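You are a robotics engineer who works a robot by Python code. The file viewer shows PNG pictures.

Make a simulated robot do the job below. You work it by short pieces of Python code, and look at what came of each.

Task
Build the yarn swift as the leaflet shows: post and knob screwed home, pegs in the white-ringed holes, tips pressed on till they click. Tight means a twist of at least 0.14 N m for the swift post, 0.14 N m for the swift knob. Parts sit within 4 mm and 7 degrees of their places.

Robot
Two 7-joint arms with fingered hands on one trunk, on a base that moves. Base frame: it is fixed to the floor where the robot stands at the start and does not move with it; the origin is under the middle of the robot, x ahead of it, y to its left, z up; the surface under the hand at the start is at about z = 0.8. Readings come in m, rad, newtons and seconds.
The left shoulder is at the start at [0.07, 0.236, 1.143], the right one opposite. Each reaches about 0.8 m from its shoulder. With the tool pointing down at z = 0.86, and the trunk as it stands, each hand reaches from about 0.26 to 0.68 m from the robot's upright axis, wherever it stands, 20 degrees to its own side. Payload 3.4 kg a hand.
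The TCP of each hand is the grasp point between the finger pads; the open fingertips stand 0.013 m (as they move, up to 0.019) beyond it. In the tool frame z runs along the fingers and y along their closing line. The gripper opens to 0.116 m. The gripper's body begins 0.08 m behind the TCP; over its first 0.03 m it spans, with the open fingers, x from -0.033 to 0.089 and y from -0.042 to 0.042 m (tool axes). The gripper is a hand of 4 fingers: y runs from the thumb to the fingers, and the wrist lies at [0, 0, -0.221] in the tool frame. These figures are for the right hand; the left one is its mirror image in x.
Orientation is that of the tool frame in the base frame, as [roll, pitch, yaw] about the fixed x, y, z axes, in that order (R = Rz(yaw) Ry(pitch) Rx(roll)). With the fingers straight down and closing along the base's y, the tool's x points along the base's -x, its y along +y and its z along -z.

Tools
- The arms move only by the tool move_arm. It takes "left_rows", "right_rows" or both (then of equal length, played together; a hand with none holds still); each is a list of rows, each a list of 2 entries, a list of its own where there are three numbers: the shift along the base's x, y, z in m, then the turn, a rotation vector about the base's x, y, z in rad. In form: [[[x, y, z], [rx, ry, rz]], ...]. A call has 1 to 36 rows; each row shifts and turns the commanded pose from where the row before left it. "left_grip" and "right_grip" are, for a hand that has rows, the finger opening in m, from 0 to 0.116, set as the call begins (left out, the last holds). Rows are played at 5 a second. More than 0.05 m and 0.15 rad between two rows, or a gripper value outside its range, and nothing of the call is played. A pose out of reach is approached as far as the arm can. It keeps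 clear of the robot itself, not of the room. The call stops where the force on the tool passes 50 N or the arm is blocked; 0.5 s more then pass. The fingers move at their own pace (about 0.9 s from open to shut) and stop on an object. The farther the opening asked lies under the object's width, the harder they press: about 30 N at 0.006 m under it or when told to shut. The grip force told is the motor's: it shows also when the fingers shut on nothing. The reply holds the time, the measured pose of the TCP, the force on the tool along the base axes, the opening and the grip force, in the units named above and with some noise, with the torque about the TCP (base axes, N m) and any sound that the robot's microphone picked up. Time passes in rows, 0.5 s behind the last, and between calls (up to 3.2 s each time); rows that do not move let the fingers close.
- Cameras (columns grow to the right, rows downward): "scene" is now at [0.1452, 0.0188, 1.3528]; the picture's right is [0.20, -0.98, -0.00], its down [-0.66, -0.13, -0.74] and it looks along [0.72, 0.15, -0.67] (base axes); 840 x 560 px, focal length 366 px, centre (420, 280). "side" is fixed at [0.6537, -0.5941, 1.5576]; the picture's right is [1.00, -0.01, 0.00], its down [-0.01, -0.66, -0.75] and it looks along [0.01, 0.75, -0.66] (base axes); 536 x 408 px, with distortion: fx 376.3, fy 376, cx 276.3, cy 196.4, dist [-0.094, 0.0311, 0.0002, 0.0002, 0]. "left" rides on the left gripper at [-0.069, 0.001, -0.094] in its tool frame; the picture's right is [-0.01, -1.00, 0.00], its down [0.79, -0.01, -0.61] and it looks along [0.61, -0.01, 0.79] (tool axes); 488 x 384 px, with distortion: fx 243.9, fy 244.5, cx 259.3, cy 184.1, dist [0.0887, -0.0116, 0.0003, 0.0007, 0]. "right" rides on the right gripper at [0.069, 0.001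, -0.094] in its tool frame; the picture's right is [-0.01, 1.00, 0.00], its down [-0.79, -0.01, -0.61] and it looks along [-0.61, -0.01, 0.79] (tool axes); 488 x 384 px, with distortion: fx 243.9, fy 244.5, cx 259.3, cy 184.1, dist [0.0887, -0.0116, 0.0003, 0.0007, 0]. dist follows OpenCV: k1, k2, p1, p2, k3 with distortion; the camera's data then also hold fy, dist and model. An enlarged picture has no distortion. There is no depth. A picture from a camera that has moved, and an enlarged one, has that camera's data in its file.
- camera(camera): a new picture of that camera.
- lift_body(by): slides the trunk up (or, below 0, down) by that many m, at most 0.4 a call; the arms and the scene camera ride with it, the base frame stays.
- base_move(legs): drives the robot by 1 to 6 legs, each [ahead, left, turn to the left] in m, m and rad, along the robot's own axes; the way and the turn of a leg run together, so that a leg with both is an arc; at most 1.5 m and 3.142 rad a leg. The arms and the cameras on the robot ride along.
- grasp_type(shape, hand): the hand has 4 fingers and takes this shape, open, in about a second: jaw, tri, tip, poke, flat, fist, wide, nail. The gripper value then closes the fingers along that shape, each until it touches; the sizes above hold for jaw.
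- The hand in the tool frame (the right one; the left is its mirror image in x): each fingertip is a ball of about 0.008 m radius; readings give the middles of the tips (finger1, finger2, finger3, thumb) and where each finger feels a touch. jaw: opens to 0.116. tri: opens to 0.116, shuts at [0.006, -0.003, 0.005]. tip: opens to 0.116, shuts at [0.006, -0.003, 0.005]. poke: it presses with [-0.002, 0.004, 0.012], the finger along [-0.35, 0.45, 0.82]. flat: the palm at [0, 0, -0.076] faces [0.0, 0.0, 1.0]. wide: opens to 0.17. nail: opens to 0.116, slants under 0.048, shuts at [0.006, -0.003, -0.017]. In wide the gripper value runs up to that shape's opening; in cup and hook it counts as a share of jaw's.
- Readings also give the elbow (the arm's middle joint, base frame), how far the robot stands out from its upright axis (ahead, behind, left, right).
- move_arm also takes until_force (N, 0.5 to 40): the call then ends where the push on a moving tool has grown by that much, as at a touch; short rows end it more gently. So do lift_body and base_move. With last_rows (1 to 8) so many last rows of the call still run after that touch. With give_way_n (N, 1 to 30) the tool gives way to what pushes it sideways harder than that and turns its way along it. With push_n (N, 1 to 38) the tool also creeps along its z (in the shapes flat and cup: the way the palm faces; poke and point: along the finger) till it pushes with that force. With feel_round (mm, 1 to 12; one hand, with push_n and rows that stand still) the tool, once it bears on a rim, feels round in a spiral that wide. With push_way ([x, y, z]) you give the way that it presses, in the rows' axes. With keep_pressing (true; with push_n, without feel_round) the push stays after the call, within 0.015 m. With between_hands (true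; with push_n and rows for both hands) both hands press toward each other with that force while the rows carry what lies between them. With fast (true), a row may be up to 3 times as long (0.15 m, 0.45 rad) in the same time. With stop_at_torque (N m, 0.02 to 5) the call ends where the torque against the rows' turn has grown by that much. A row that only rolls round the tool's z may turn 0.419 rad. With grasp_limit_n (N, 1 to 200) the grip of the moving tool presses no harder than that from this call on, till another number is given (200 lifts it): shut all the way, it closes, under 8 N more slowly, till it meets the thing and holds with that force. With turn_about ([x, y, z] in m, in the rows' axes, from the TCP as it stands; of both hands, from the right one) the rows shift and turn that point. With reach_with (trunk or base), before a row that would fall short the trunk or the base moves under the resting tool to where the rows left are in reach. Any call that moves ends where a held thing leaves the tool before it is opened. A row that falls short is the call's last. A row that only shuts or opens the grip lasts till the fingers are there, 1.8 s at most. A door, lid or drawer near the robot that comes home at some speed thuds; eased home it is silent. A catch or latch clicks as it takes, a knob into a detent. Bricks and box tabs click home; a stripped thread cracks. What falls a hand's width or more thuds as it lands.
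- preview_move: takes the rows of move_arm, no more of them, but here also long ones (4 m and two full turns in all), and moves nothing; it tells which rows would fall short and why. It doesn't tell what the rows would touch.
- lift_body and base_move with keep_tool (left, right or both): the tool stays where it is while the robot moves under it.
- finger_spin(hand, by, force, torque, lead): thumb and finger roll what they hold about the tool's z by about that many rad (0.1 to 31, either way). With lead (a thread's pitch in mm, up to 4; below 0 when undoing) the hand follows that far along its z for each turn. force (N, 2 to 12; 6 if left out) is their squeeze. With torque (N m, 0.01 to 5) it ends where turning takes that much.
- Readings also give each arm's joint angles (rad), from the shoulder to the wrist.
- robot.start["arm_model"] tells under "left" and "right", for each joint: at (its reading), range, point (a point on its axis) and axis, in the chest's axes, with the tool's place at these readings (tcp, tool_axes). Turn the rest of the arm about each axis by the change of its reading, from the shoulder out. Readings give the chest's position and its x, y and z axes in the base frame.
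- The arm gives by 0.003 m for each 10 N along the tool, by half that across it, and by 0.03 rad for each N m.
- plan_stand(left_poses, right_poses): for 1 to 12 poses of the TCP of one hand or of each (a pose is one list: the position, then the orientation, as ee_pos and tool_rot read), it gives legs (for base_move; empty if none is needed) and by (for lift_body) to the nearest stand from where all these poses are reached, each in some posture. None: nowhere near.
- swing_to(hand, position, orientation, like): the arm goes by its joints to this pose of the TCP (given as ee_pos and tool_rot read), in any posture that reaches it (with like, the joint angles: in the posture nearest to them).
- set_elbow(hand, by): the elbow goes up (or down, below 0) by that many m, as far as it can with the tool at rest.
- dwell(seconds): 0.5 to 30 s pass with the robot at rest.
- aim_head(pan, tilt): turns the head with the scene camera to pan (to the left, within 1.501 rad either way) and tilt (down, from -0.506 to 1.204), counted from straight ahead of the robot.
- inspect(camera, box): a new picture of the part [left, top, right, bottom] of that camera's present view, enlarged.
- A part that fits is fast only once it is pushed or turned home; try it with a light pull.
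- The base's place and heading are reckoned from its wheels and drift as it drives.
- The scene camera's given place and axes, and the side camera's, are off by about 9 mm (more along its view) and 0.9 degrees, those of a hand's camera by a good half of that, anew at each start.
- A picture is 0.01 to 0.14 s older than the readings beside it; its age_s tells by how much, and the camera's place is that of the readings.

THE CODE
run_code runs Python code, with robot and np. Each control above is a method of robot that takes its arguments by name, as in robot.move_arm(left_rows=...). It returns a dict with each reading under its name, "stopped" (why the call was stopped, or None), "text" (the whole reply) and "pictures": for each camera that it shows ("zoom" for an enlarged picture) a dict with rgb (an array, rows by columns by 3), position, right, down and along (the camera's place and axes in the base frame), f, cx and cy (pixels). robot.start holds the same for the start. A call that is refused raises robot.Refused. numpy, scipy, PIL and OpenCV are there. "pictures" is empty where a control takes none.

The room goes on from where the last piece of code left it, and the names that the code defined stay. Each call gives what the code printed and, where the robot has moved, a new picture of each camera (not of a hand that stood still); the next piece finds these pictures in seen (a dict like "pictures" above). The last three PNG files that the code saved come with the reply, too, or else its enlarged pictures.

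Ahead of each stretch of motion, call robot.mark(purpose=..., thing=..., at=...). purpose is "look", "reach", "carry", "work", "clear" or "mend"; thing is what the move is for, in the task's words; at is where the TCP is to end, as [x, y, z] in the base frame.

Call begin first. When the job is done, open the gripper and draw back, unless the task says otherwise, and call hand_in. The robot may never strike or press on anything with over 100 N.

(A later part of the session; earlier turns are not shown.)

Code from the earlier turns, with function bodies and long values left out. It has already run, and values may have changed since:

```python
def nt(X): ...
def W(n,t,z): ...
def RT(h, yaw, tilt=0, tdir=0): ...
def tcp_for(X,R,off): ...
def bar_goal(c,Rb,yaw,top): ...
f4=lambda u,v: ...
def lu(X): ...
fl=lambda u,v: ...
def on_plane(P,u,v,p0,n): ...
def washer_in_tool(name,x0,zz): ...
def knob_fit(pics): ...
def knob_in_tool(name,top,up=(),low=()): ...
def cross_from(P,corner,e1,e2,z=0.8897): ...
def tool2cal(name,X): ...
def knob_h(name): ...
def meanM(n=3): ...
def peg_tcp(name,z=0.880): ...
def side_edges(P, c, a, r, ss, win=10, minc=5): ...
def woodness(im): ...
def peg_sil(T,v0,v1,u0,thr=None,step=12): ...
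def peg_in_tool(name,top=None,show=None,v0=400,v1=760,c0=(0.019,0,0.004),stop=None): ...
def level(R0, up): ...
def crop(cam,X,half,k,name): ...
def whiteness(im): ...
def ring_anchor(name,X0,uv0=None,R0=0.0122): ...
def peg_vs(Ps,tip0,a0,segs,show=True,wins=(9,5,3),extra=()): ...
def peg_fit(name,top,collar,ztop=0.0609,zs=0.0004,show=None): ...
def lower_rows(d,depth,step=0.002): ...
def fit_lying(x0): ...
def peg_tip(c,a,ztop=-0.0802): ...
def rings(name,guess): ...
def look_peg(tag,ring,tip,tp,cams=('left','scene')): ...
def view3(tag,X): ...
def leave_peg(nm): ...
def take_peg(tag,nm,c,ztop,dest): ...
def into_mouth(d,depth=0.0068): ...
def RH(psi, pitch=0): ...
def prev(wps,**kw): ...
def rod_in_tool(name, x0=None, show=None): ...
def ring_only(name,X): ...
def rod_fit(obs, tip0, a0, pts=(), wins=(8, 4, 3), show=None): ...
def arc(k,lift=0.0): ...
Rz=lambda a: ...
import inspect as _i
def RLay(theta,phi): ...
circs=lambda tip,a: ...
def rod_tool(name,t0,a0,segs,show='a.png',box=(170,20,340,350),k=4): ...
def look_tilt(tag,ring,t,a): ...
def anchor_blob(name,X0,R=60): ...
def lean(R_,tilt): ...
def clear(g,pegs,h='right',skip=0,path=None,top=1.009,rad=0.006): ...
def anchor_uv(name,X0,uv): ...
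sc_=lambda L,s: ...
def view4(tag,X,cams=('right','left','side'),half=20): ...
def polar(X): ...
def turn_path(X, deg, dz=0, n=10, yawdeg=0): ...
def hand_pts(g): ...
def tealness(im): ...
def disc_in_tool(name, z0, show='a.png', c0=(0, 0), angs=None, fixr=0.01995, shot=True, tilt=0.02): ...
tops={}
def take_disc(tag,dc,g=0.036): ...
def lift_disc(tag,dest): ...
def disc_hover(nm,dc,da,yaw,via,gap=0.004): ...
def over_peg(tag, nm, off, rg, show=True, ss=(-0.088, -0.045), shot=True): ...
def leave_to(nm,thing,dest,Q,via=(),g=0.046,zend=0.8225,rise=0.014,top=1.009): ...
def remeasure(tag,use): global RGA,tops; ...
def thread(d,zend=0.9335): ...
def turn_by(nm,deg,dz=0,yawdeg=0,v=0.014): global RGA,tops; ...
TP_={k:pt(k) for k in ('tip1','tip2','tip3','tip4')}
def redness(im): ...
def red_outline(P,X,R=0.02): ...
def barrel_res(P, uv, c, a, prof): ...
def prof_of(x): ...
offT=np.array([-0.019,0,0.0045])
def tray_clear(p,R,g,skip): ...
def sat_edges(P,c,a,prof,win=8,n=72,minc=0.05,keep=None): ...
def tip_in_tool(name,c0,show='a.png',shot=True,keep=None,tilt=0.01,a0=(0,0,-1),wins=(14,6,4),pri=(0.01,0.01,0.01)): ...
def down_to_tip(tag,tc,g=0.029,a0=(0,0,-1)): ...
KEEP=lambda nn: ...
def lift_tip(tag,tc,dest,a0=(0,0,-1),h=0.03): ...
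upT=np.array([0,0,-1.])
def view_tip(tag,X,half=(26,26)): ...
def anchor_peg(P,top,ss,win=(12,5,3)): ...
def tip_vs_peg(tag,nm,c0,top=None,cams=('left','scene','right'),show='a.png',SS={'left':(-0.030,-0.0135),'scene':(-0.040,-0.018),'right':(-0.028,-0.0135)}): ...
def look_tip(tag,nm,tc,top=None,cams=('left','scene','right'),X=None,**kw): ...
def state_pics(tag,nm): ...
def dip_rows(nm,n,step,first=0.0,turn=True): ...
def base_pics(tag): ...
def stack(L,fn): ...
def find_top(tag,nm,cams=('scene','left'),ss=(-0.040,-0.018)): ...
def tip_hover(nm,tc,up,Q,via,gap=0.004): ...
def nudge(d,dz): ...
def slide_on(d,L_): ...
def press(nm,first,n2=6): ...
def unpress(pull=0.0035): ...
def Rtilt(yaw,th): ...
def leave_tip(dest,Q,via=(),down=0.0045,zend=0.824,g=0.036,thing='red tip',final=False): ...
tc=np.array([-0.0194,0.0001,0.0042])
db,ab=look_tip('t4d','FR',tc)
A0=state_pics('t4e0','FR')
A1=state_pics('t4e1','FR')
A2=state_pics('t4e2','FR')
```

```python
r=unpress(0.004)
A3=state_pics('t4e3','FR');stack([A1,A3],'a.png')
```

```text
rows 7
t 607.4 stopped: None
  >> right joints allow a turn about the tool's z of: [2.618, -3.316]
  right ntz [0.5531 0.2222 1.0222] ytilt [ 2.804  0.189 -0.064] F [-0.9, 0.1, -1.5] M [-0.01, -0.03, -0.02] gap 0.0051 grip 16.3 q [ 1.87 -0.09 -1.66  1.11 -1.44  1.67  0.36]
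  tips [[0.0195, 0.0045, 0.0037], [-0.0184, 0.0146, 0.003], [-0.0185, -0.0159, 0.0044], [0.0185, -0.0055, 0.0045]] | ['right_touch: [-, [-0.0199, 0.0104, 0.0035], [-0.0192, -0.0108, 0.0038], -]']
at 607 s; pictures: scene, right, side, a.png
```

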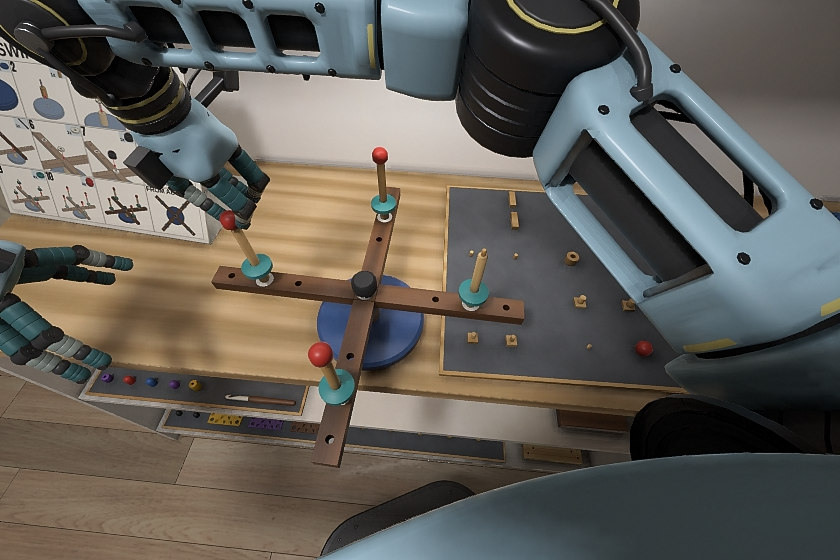

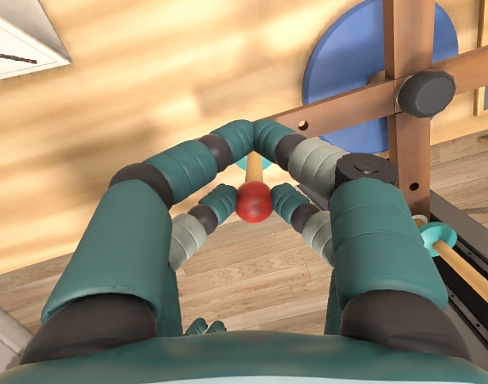

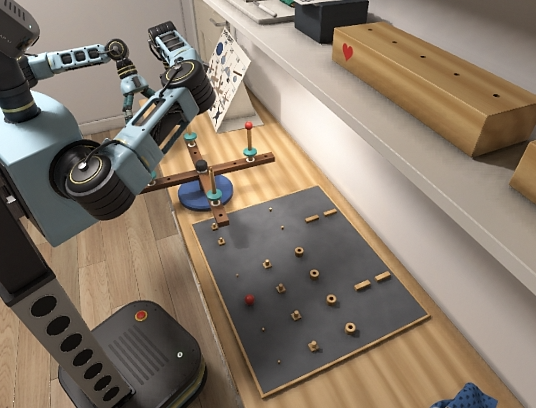

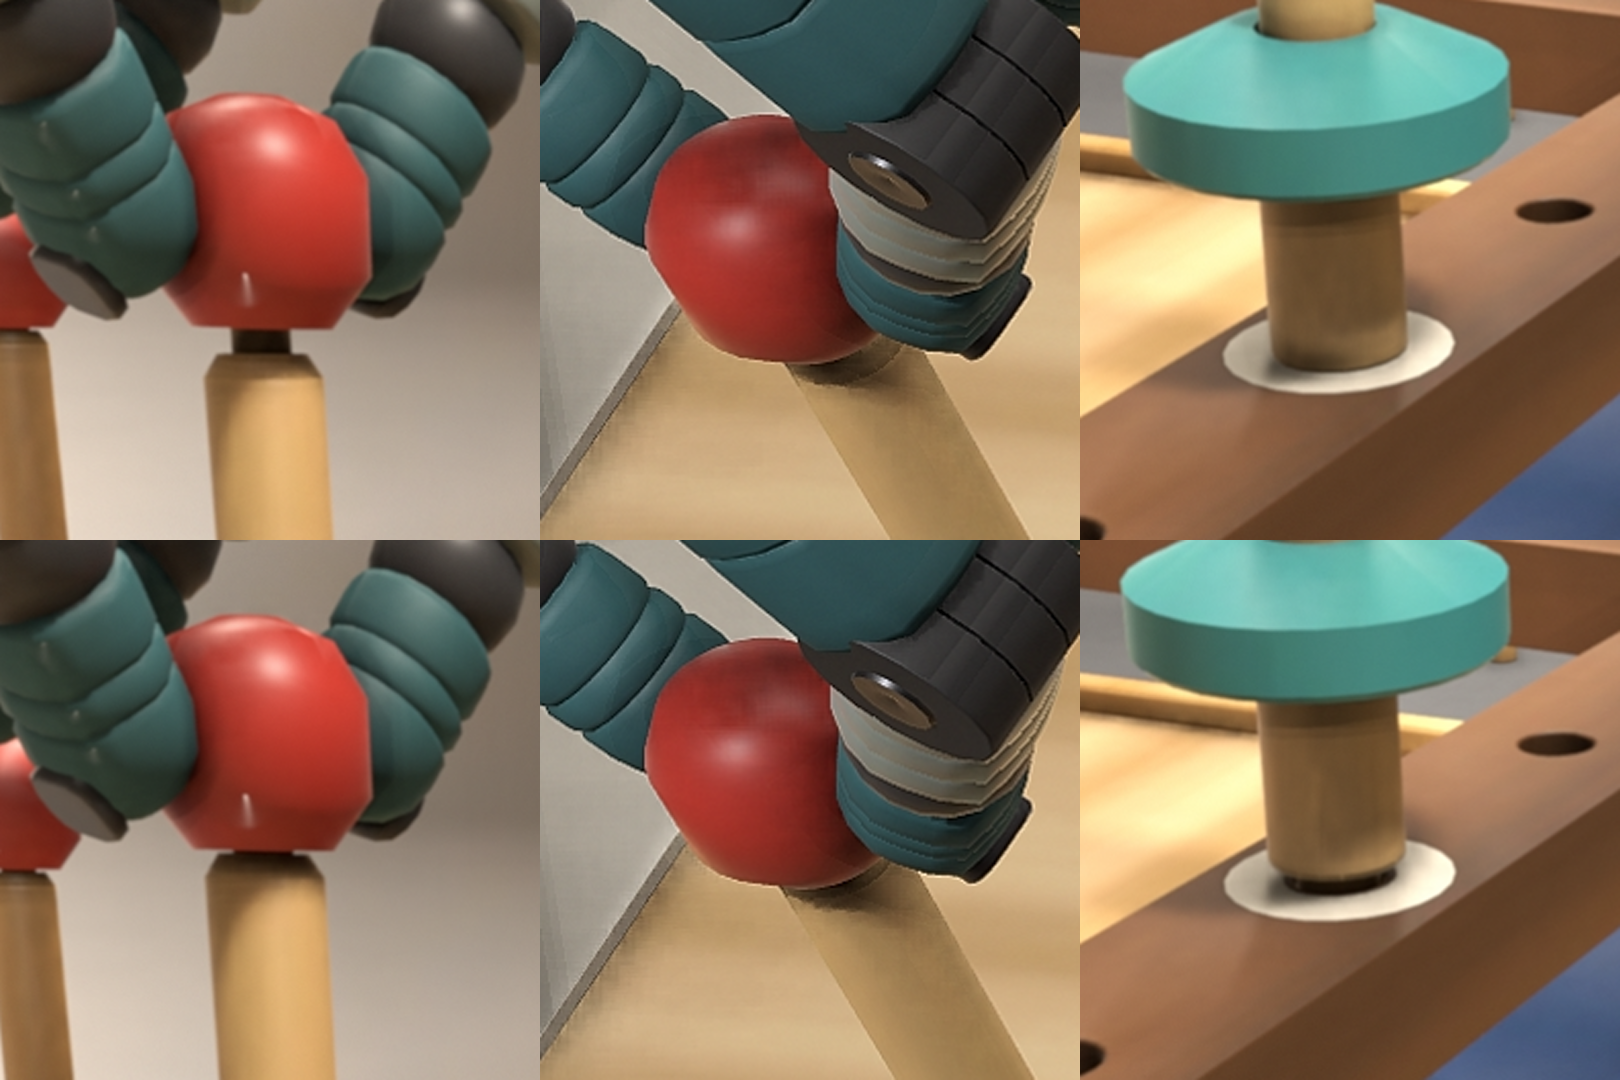

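```python
RP3=RT('right',1.95);X=TP_['tip3'].copy();X[2]=0.8205+0.015;g=tcp_for(X,RP3,offT);print(nt(g))
r=leave_tip(g,RP3,via=[(W(0.565,0.12,1.06),Rtilt(2.6,0.17),0.04),(W(0.548,-0.17,1.062),Rtilt(2.2,0.05),0.05)],down=0.0042)
tc,ta_=tip_in_tool('rt3',[-0.019,0,0.0205],show='b.png')
A6=state_pics('t4e6','FR');stack([A6],'a.png')
find_top('3','NL')
```

```text
[ 0.5044 -0.3596  0.84  ]
 clear {'FR': (0.02, 2), 'NR': (0.07, 6), 'NL': (0.014, 10), 'FL': (0.136, 5), 'shelf': (0.054, 12)}
t 609.3 stopped: None
  >> right joints allow a turn about the tool's z of: [2.618, -3.316]
  right ntz [0.5541 0.2228 1.0171] ytilt [ 2.804  0.189 -0.064] F [-0.2, 1.7, 1.1] M [-0.03, -0.02, 0.01] gap 0.0362 grip 0.0 q [ 1.86 -0.09 -1.66  1.11 -1.45  1.66  0.37]
rows 22
t 614.9 stopped: None
  >> right joints allow a turn about the tool's z of: [2.967, -3.142]
  right ntz [ 0.5051 -0.3571  0.8398] ytilt [ 1.946  0.003 -0.002] F [-0.4, 1.1, -0.1] M [-0.03, -0.02, 0.03] gap 0.0362 grip 0.0 q [ 1.78  2.28 -2.02  2.36 -1.87  1.47  0.17]
 tip centre [-0.0166  0.0009  0.0212] up [-0.0035 -0.0026 -1.    ] n 70 res [0.04 0.11]
  top NL [ 0.5165 -0.0682  1.0075] moved [0.0009 0.0007 0.    ]
at 615 s; pictures: scene, right, side, b.png, a.png, c.png
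```

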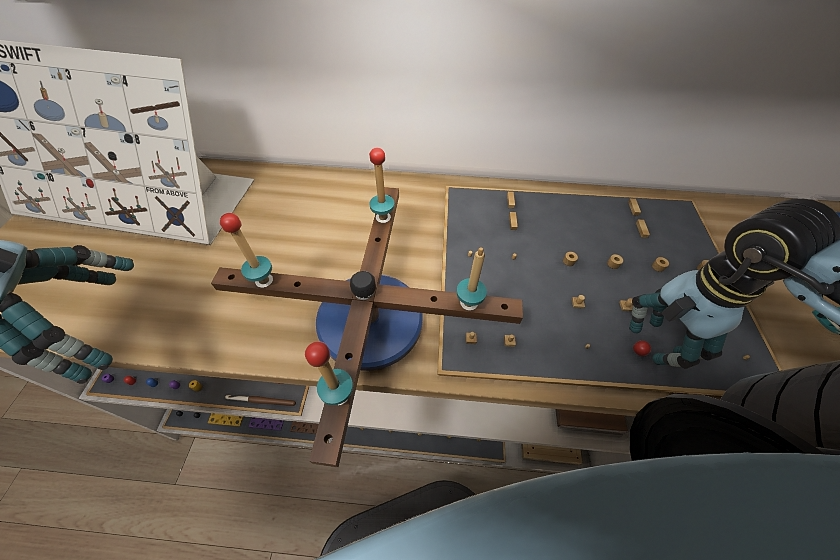

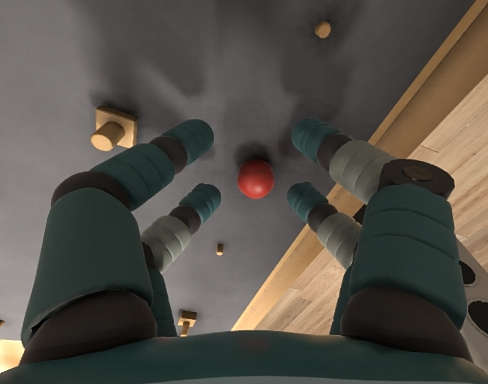

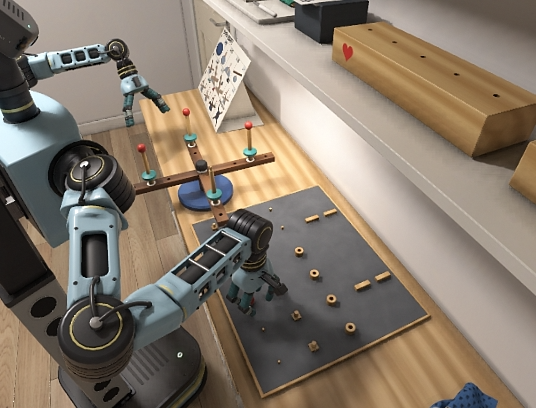

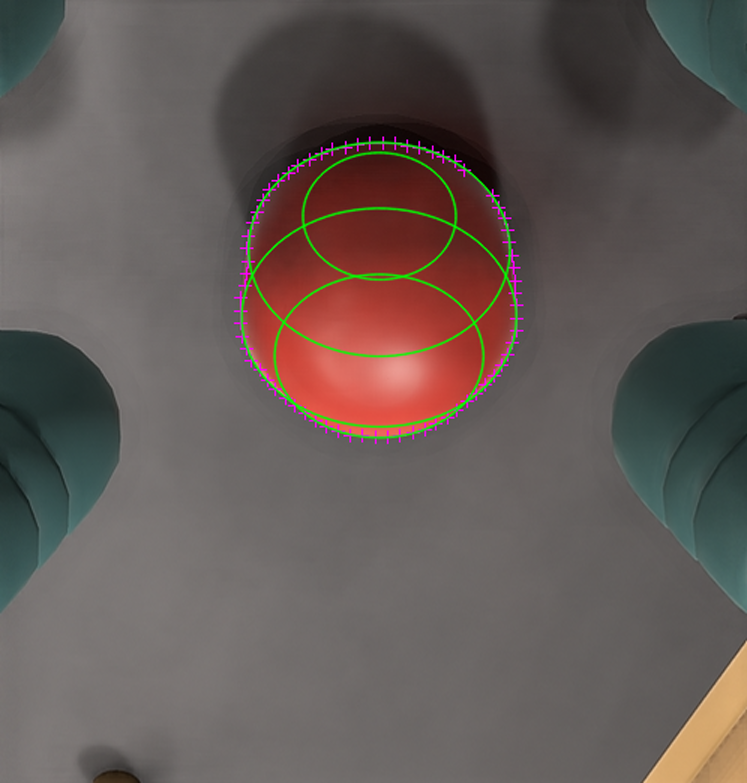

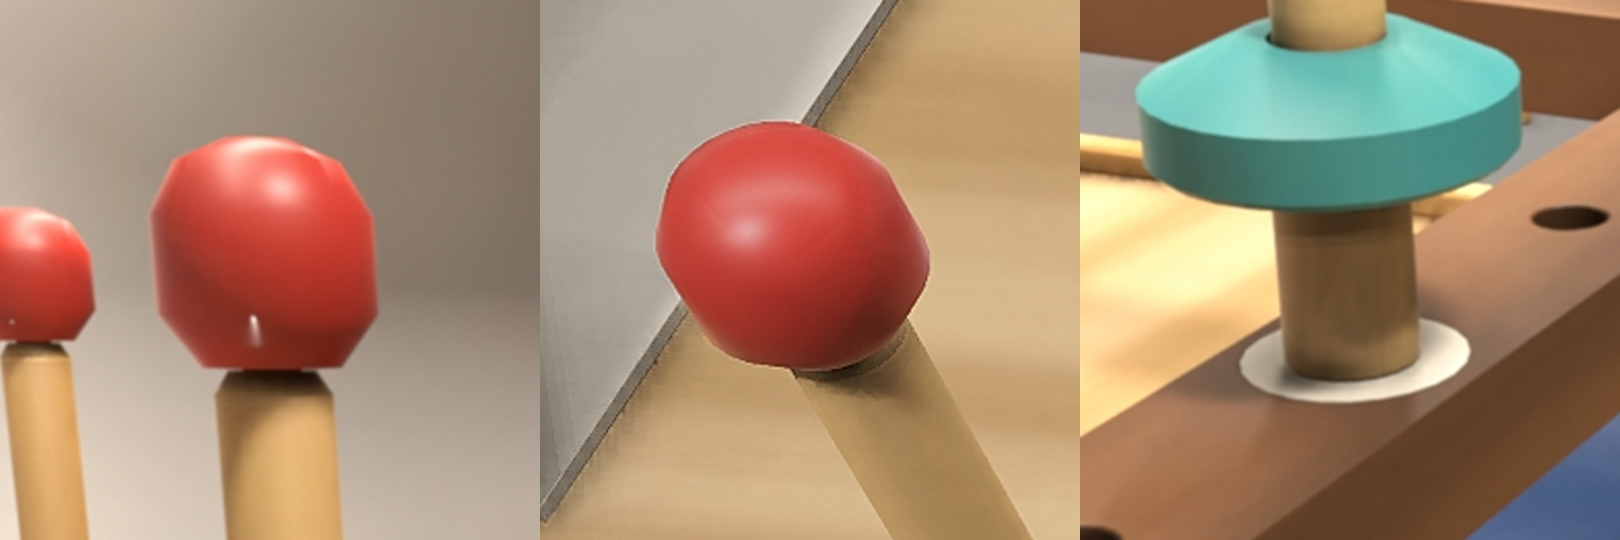

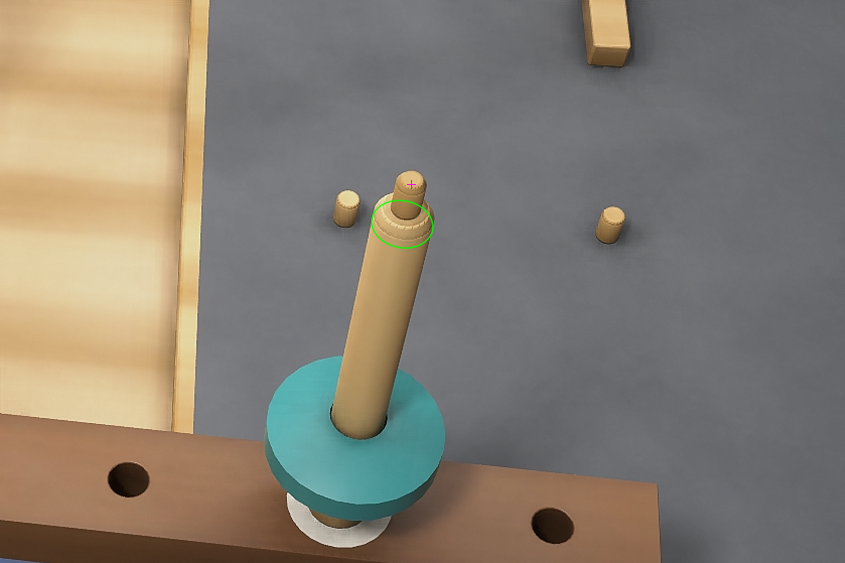

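```python
tc,ta_=down_to_tip('3',tc+[0,0,0.0003])
assert abs(tc[0]+0.019)<0.002 and abs(tc[1])<0.002 and 0.003<tc[2]<0.008
tc,ta_=lift_tip('3',tc,tops['NL'])
```

```text
rows 6
t 616.5 stopped: None
  >> right joints allow a turn about the tool's z of: [2.967, -3.142]
  right ntz [ 0.5051 -0.3611  0.8222] ytilt [ 1.946  0.003 -0.002] F [-0.8, 0.5, 0.2] M [-0.01, -0.01, 0.0] gap 0.0291 grip 0.1 q [ 1.77  2.26 -2.07  2.33 -1.9   1.41  0.17]
 tip centre [-0.0189 -0.0003  0.0046] up [-0.0076 -0.0017 -1.    ] n 68 res [0.03 0.11]
t 618.8 stopped: None
  >> right joints allow a turn about the tool's z of: [2.967, -3.142]
  right ntz [ 0.5049 -0.3612  0.8222] ytilt [ 1.946  0.003 -0.002] F [0.4, 0.2, 0.0] M [0.01, -0.04, 0.01] gap 0.0048 grip 7.8 q [ 1.76  2.26 -2.06  2.33 -1.9   1.41  0.17]
  tips [[0.0185, 0.0066, 0.0033], [-0.0192, 0.0159, 0.0037], [-0.019, -0.0162, 0.0042], [0.0191, -0.0048, 0.0035]] | ['right_mean force: [0.15, 0.03, 0.16]', 'right_touch: [-, [-0.0188, 0.0111, 0.004], [-0.02, -0.0111, 0.0043], -]']
rows 5
t 620.2 stopped: None
  >> right joints allow a turn about the tool's z of: [2.967, -3.142]
  right ntz [ 0.5048 -0.3616  0.8532] ytilt [ 1.946  0.004 -0.002] F [0.2, -0.3, -0.8] M [-0.04, 0.01, 0.01] gap 0.0048 grip 7.7 q [ 1.77  2.29 -1.95  2.37 -1.83  1.51  0.16]
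  tips [[0.0185, 0.0066, 0.0033], [-0.0192, 0.0159, 0.0037], [-0.019, -0.0162, 0.0042], [0.0191, -0.0048, 0.0035]] | ['right_touch: [-, [-0.0192, 0.0104, 0.0034], [-0.02, -0.0108, 0.0043], -]']
 tip centre [-0.0195  0.0001  0.0037] up [-0.0004 -0.0021 -1.    ] n 42 res [0.02 0.05]
at 620 s; pictures: scene, right, side, a.png
```

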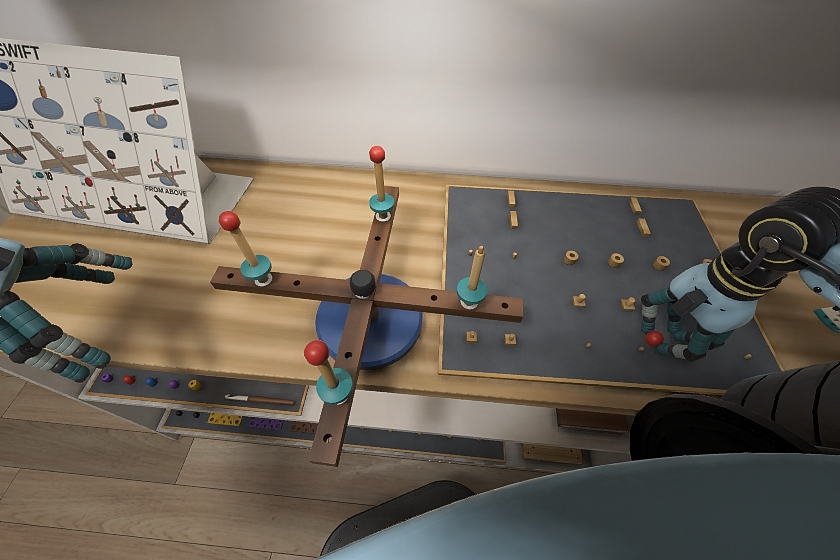

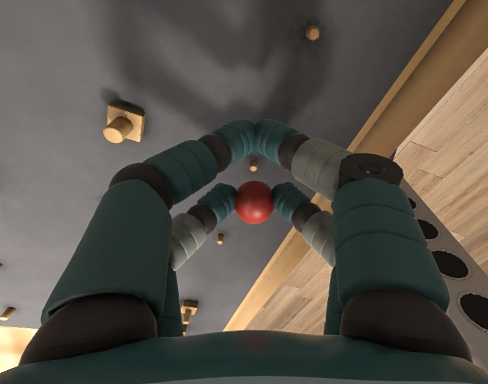

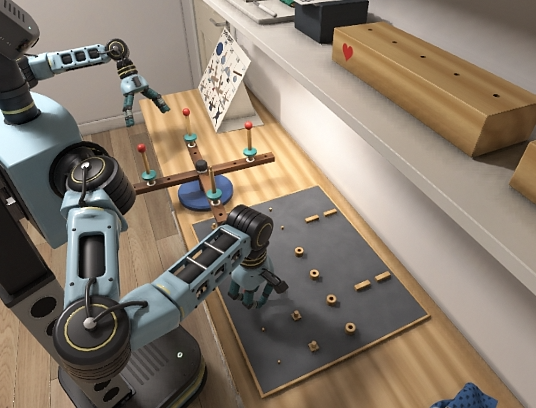

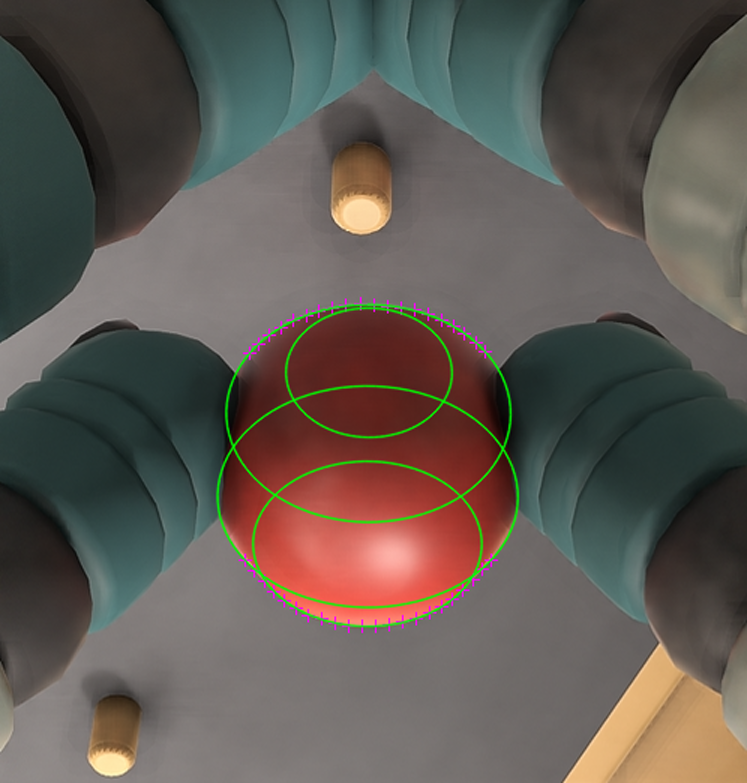

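```python
tc=np.array([-0.0195,0.0001,0.0038]);Q=RT('right',2.0);TB=W(-0.0008,0.0018,0)
r=tip_hover('NL',tc+Q.T@TB,upT,Q,[(W(0.538,-0.23,0.995),RT('right',1.98),0.06)],gap=0.005)
db,ab=look_tip('t3c','NL',tc);print('centre',nt(db+ab*0.0107))
```

```text
clear {'FR': (0.263, 13), 'NR': (0.153, 13), 'FL': (0.186, 13), 'shelf': (0.066, 10)}
rows 13
t 623.3 stopped: None
  >> right joints allow a turn about the tool's z of: [1.92, -4.189]
  right ntz [ 0.526  -0.0873  1.0273] ytilt [ 2.    -0.001 -0.002] F [0.3, -0.3, -0.4] M [-0.03, -0.01, -0.01] gap 0.0048 grip 8.0 q [ 2.03  1.13 -1.67  2.26 -1.22  1.69  1.13]
  tips [[0.0185, 0.0066, 0.0033], [-0.0192, 0.0159, 0.0037], [-0.019, -0.0162, 0.0042], [0.0191, -0.0048, 0.0035]] | ['right_touch: [-, [-0.0201, 0.0106, 0.004], [-0.0191, -0.0107, 0.0041], -]']
 tip bottom - pin top [-0.0005  0.0008  0.005 ] axis [0.0107 0.0279 0.9996] dz [-0.3  1.9 -1.3] n [55, 54, 43]
centre [-0.0004  0.0011  0.0157]
at 623 s; pictures: scene, right, side, a.png
```

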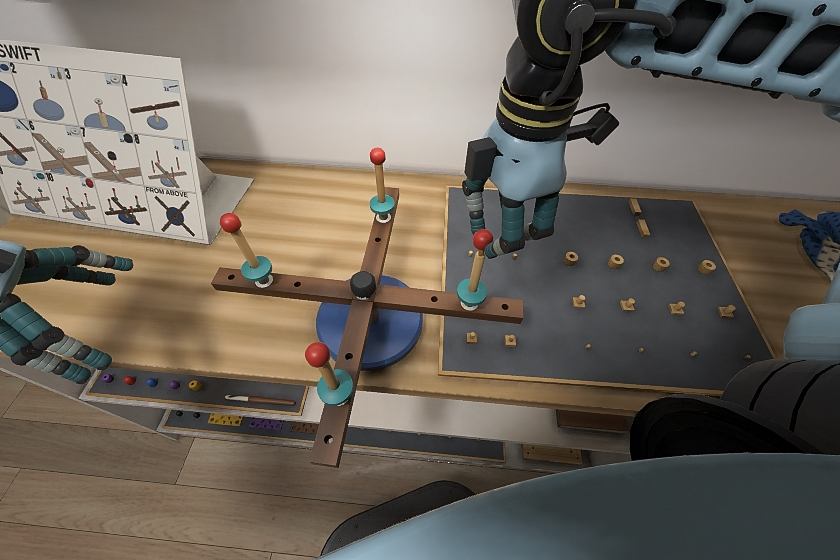

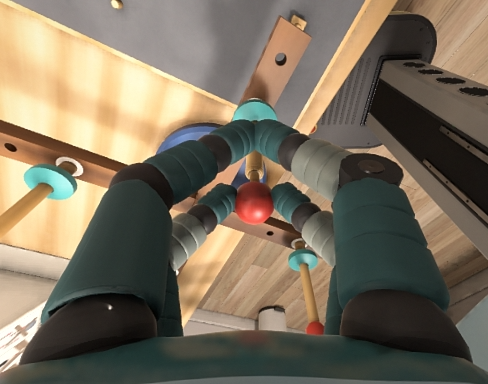

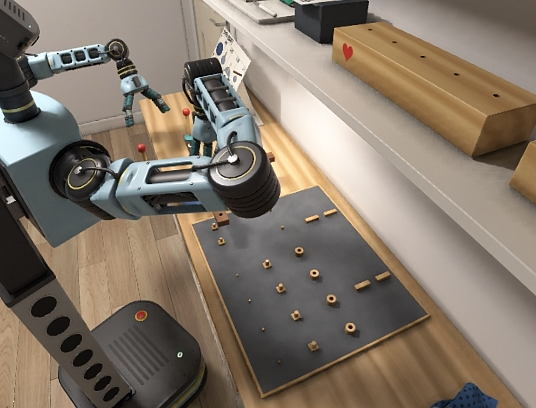

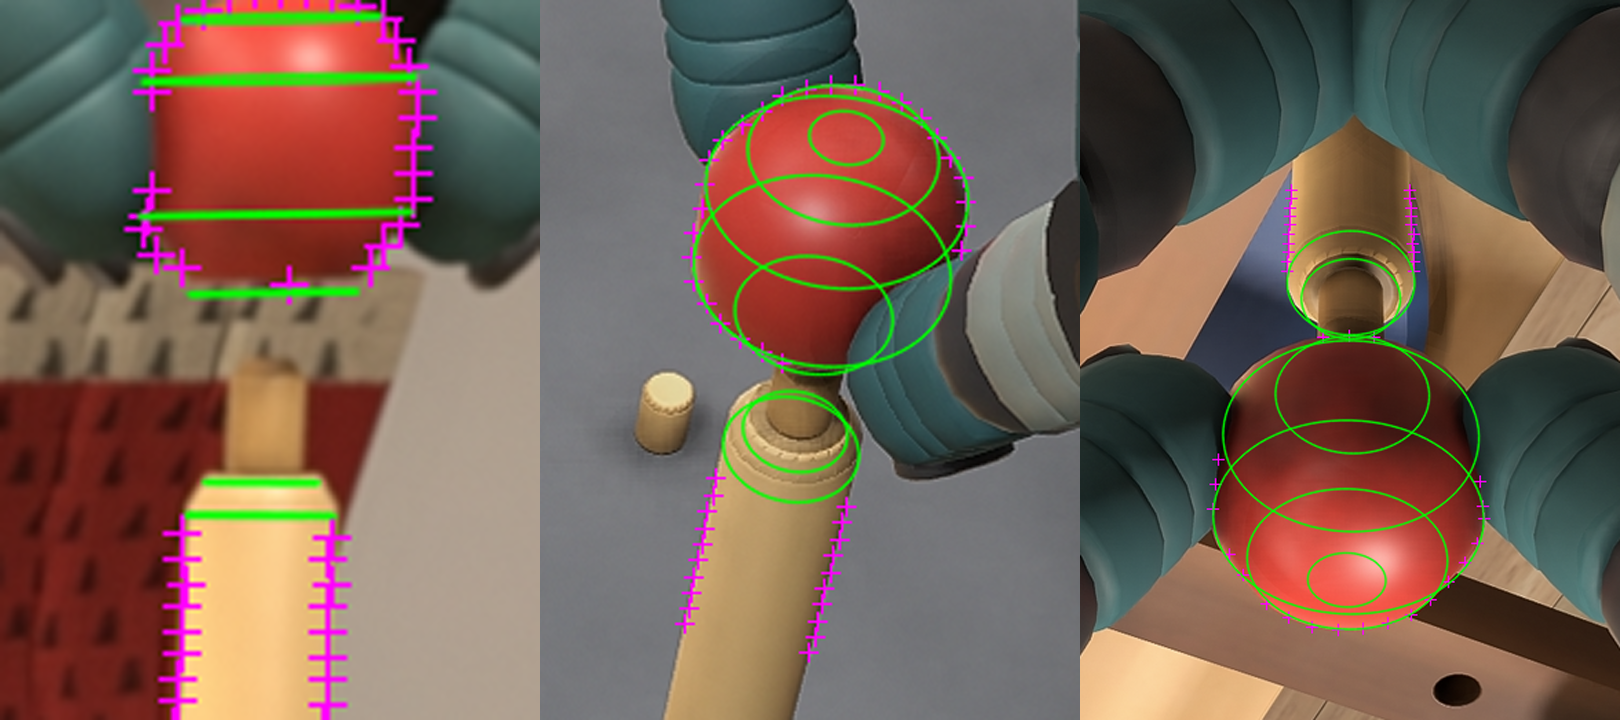

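```python
r=nudge(W(0.0005,-0.001,0),-0.0045)
db,ab=look_tip('t3d','NL',tc);print('centre',nt(db+ab*0.0107))
```

```text
rows 2
t 624.0 stopped: None
  >> right joints allow a turn about the tool's z of: [1.92, -4.189]
  right ntz [ 0.5261 -0.0883  1.0217] ytilt [ 2.    -0.001 -0.002] F [-0.3, -0.2, 0.4] M [-0.02, 0.05, 0.0] gap 0.0048 grip 8.2 q [ 2.02  1.14 -1.68  2.27 -1.24  1.68  1.12]
 tip bottom - pin top [ 0.0031 -0.0006 -0.0002] axis [ 0.0046 -0.0037  1.    ] dz [-1.1 -1.   1.7] n [11, 59, 46]
centre [ 0.0031 -0.0007  0.0105]
at 624 s; pictures: scene, right, side, a.png
```

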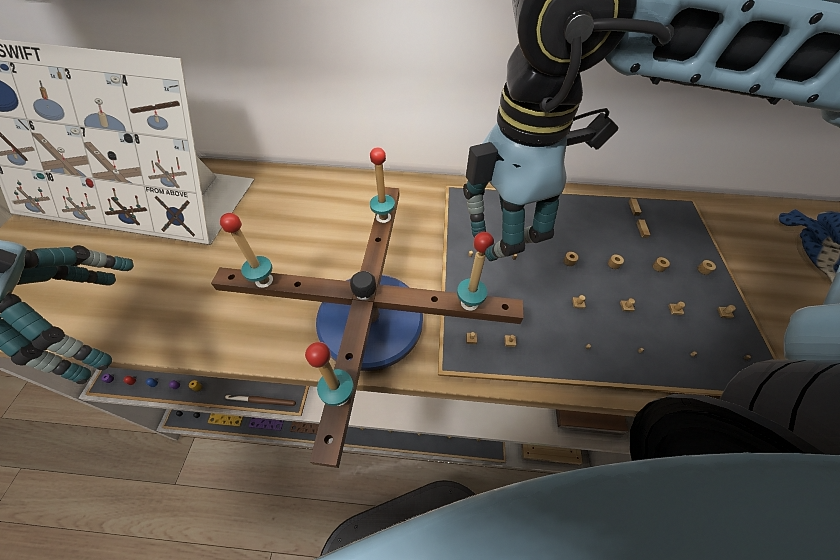

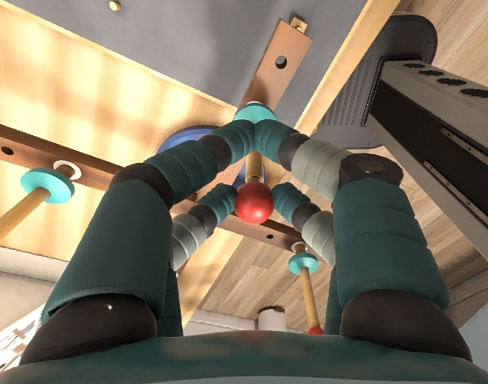

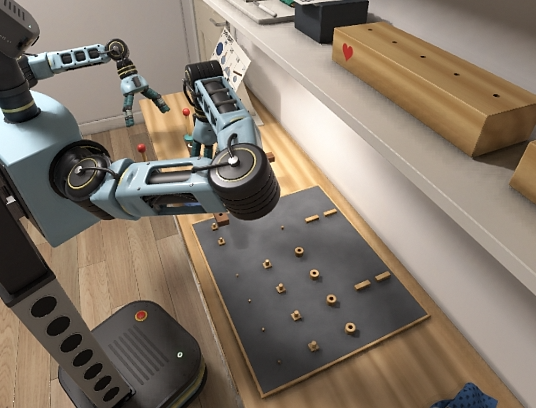

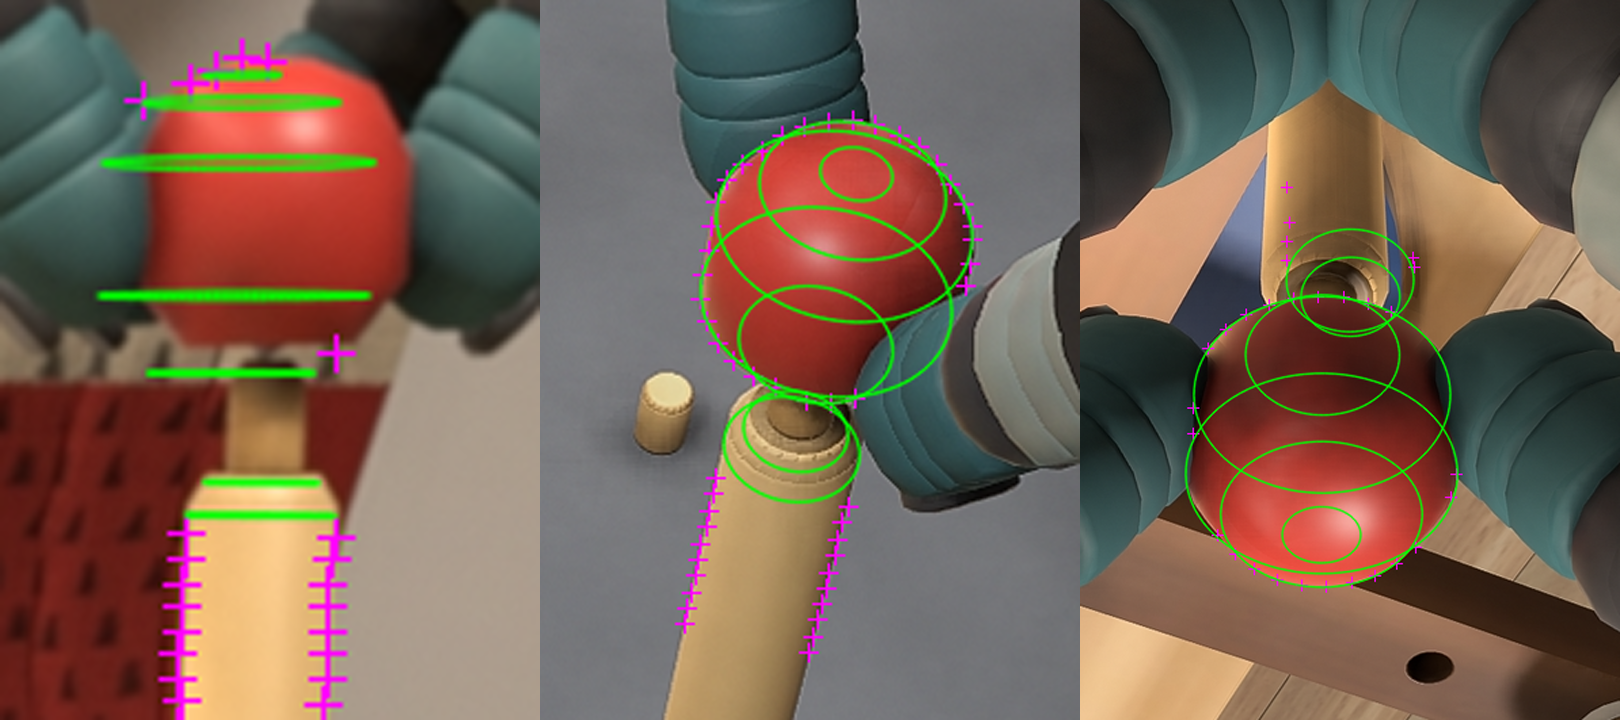

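```python
A0=state_pics('t3e0','NL')
r=slide_on(W(0.0003,0,0),0.0088)
A1=state_pics('t3e1','NL');stack([A0,A1],'a.png')
```

```text
rows 5
t 625.5 stopped: None
  >> right joints allow a turn about the tool's z of: [1.92, -4.014]
  right ntz [ 0.5265 -0.0891  1.0126] ytilt [ 2.    -0.001 -0.002] F [0.0, 0.3, -0.7] M [0.01, 0.01, -0.02] gap 0.0047 grip 15.0 q [ 2.    1.15 -1.69  2.28 -1.26  1.66  1.12]
  tips [[0.0177, 0.0067, 0.0039], [-0.0191, 0.015, 0.0043], [-0.019, -0.0162, 0.0042], [0.0197, -0.0045, 0.0028]] | ['right_touch: [-, [-0.0204, 0.0112, 0.0028], [-0.0197, -0.011, 0.0038], -]']
at 625 s; pictures: scene, right, side, a.png
```

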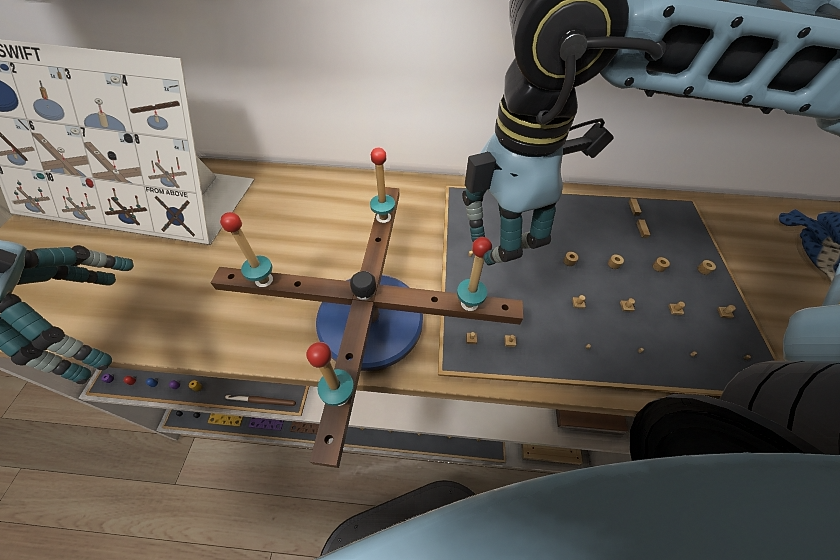

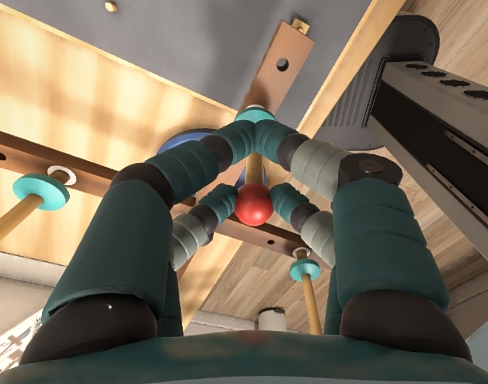

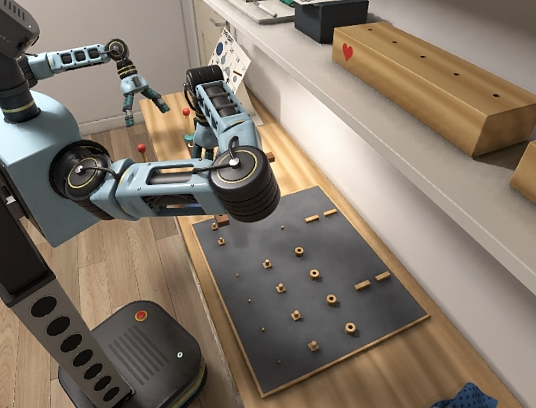

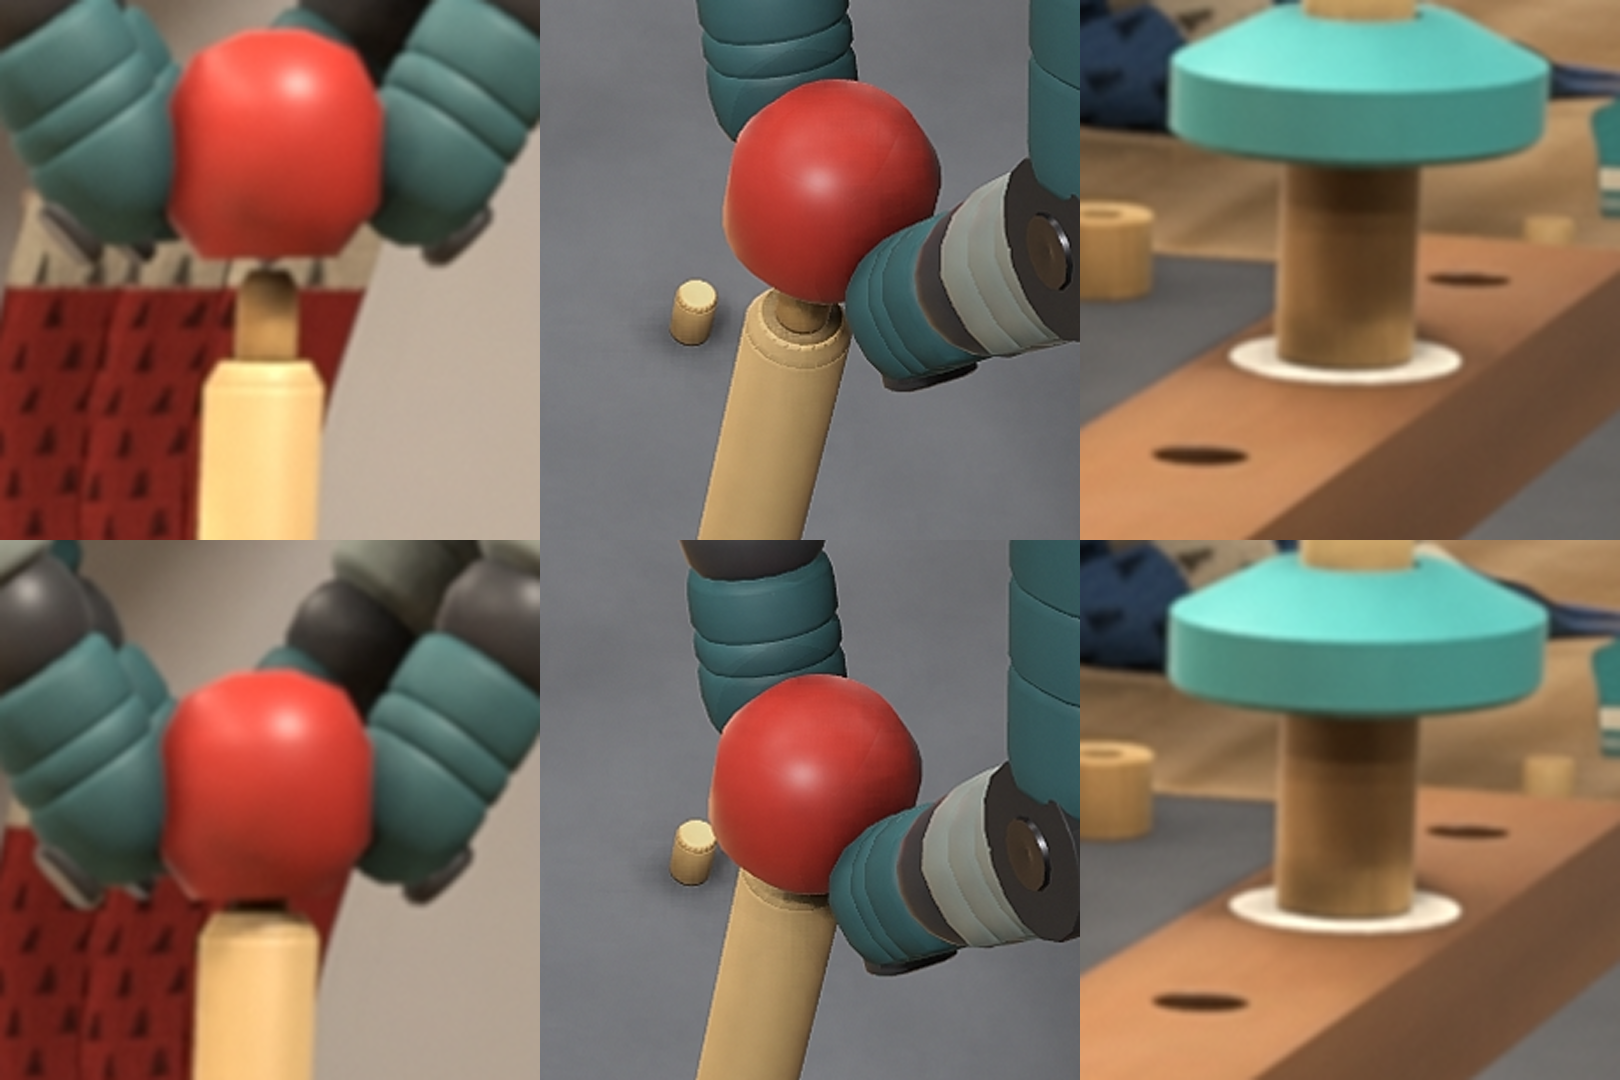

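```python
r=press('NL',0.0005)
A2=state_pics('t3e2','NL');stack([A2],'a.png')
```

```text
rows 13
t 628.2 stopped: None
  >> right joints allow a turn about the tool's z of: [1.92, -4.014] | heard: snap
  right ntz [ 0.5254 -0.1001  0.9975] ytilt [2.    0.004 0.065] F [-0.1, -0.1, 2.9] M [0.04, -0.05, 0.0] gap 0.0048 grip 15.6 q [ 1.97  1.27 -1.7   2.35 -1.31  1.6   1.08]
  tips [[0.0177, 0.0067, 0.0039], [-0.0191, 0.015, 0.0043], [-0.0191, -0.0151, 0.0037], [0.0197, -0.0045, 0.0028]] | ['right_touch: [-, [-0.0199, 0.0107, 0.0034], [-0.019, -0.0116, 0.0037], -]']
at 628 s; pictures: scene, right, side, a.png
```

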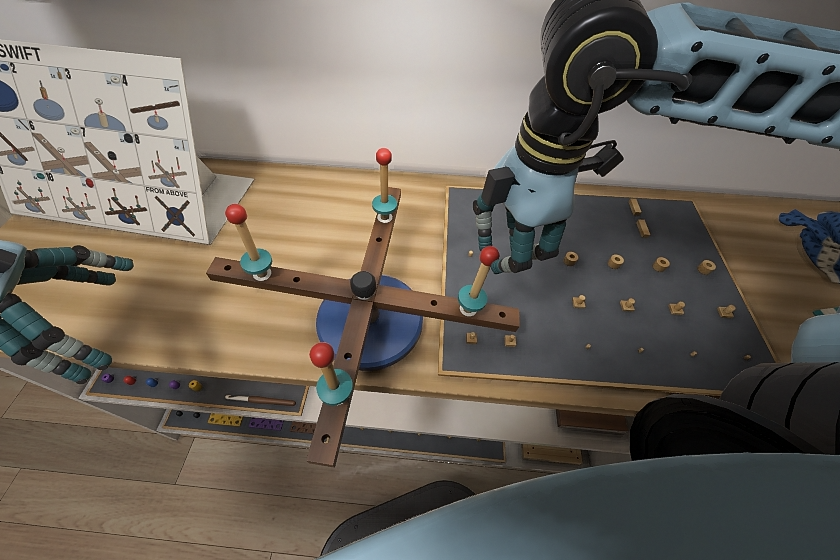

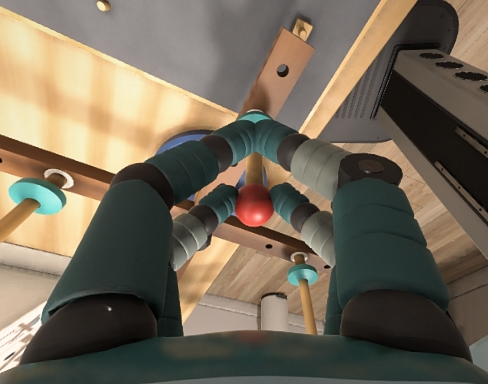

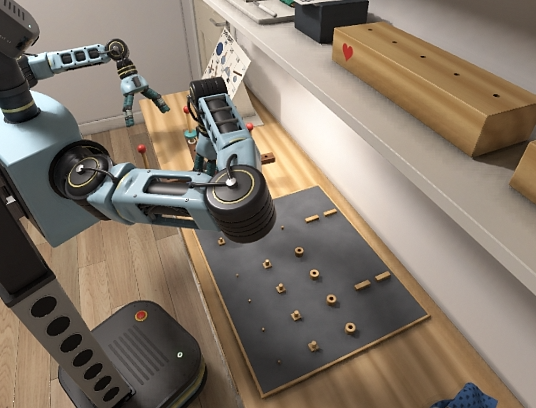

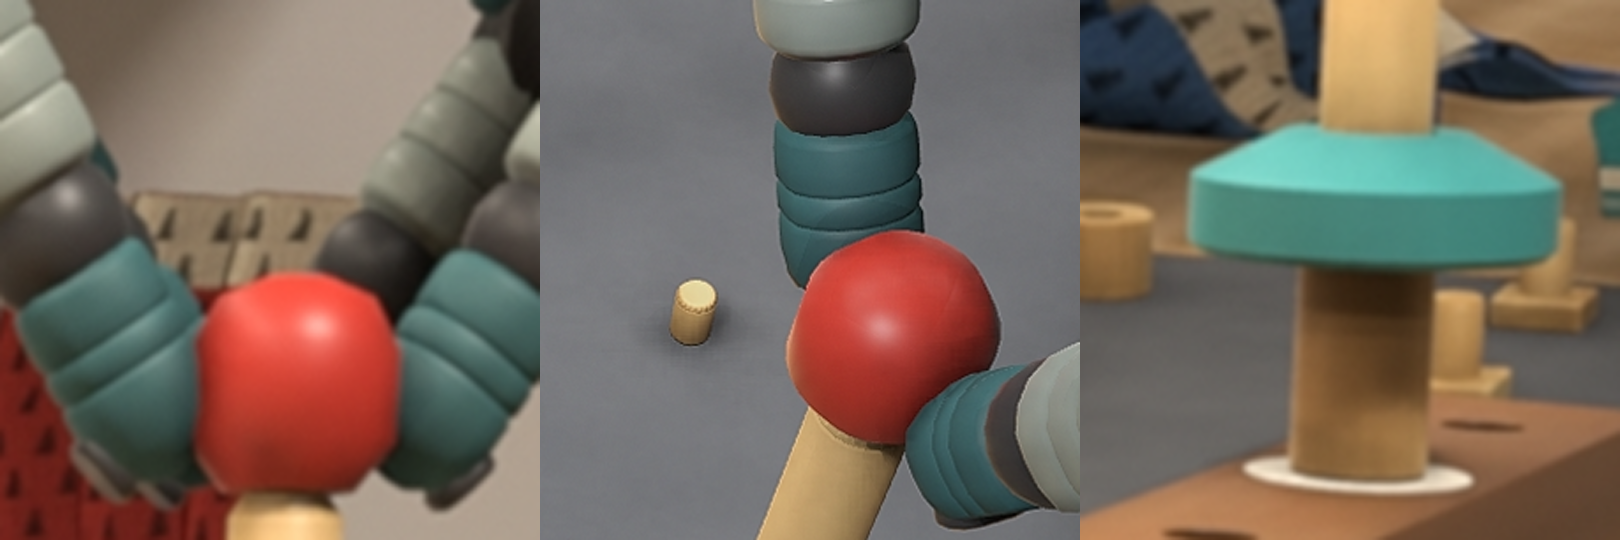

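```python
r=unpress(0.004)
A3=state_pics('t3e3','NL');stack([A0,A3],'a.png')
```

```text
rows 7
t 630.3 stopped: None
  >> right joints allow a turn about the tool's z of: [1.92, -4.014]
  right ntz [ 0.5262 -0.0888  1.0154] ytilt [1.999 0.008 0.   ] F [-1.3, -0.5, 0.1] M [-0.03, 0.0, 0.01] gap 0.0048 grip 16.1 q [ 2.    1.15 -1.67  2.28 -1.26  1.67  1.13]
  tips [[0.0177, 0.0067, 0.0039], [-0.0191, 0.015, 0.0043], [-0.0191, -0.0151, 0.0037], [0.0197, -0.0045, 0.0028]] | ['right_touch: [-, [-0.0198, 0.0111, 0.0025], [-0.0188, -0.0107, 0.0044], -]']
at 630 s; pictures: scene, right, side, a.png
```

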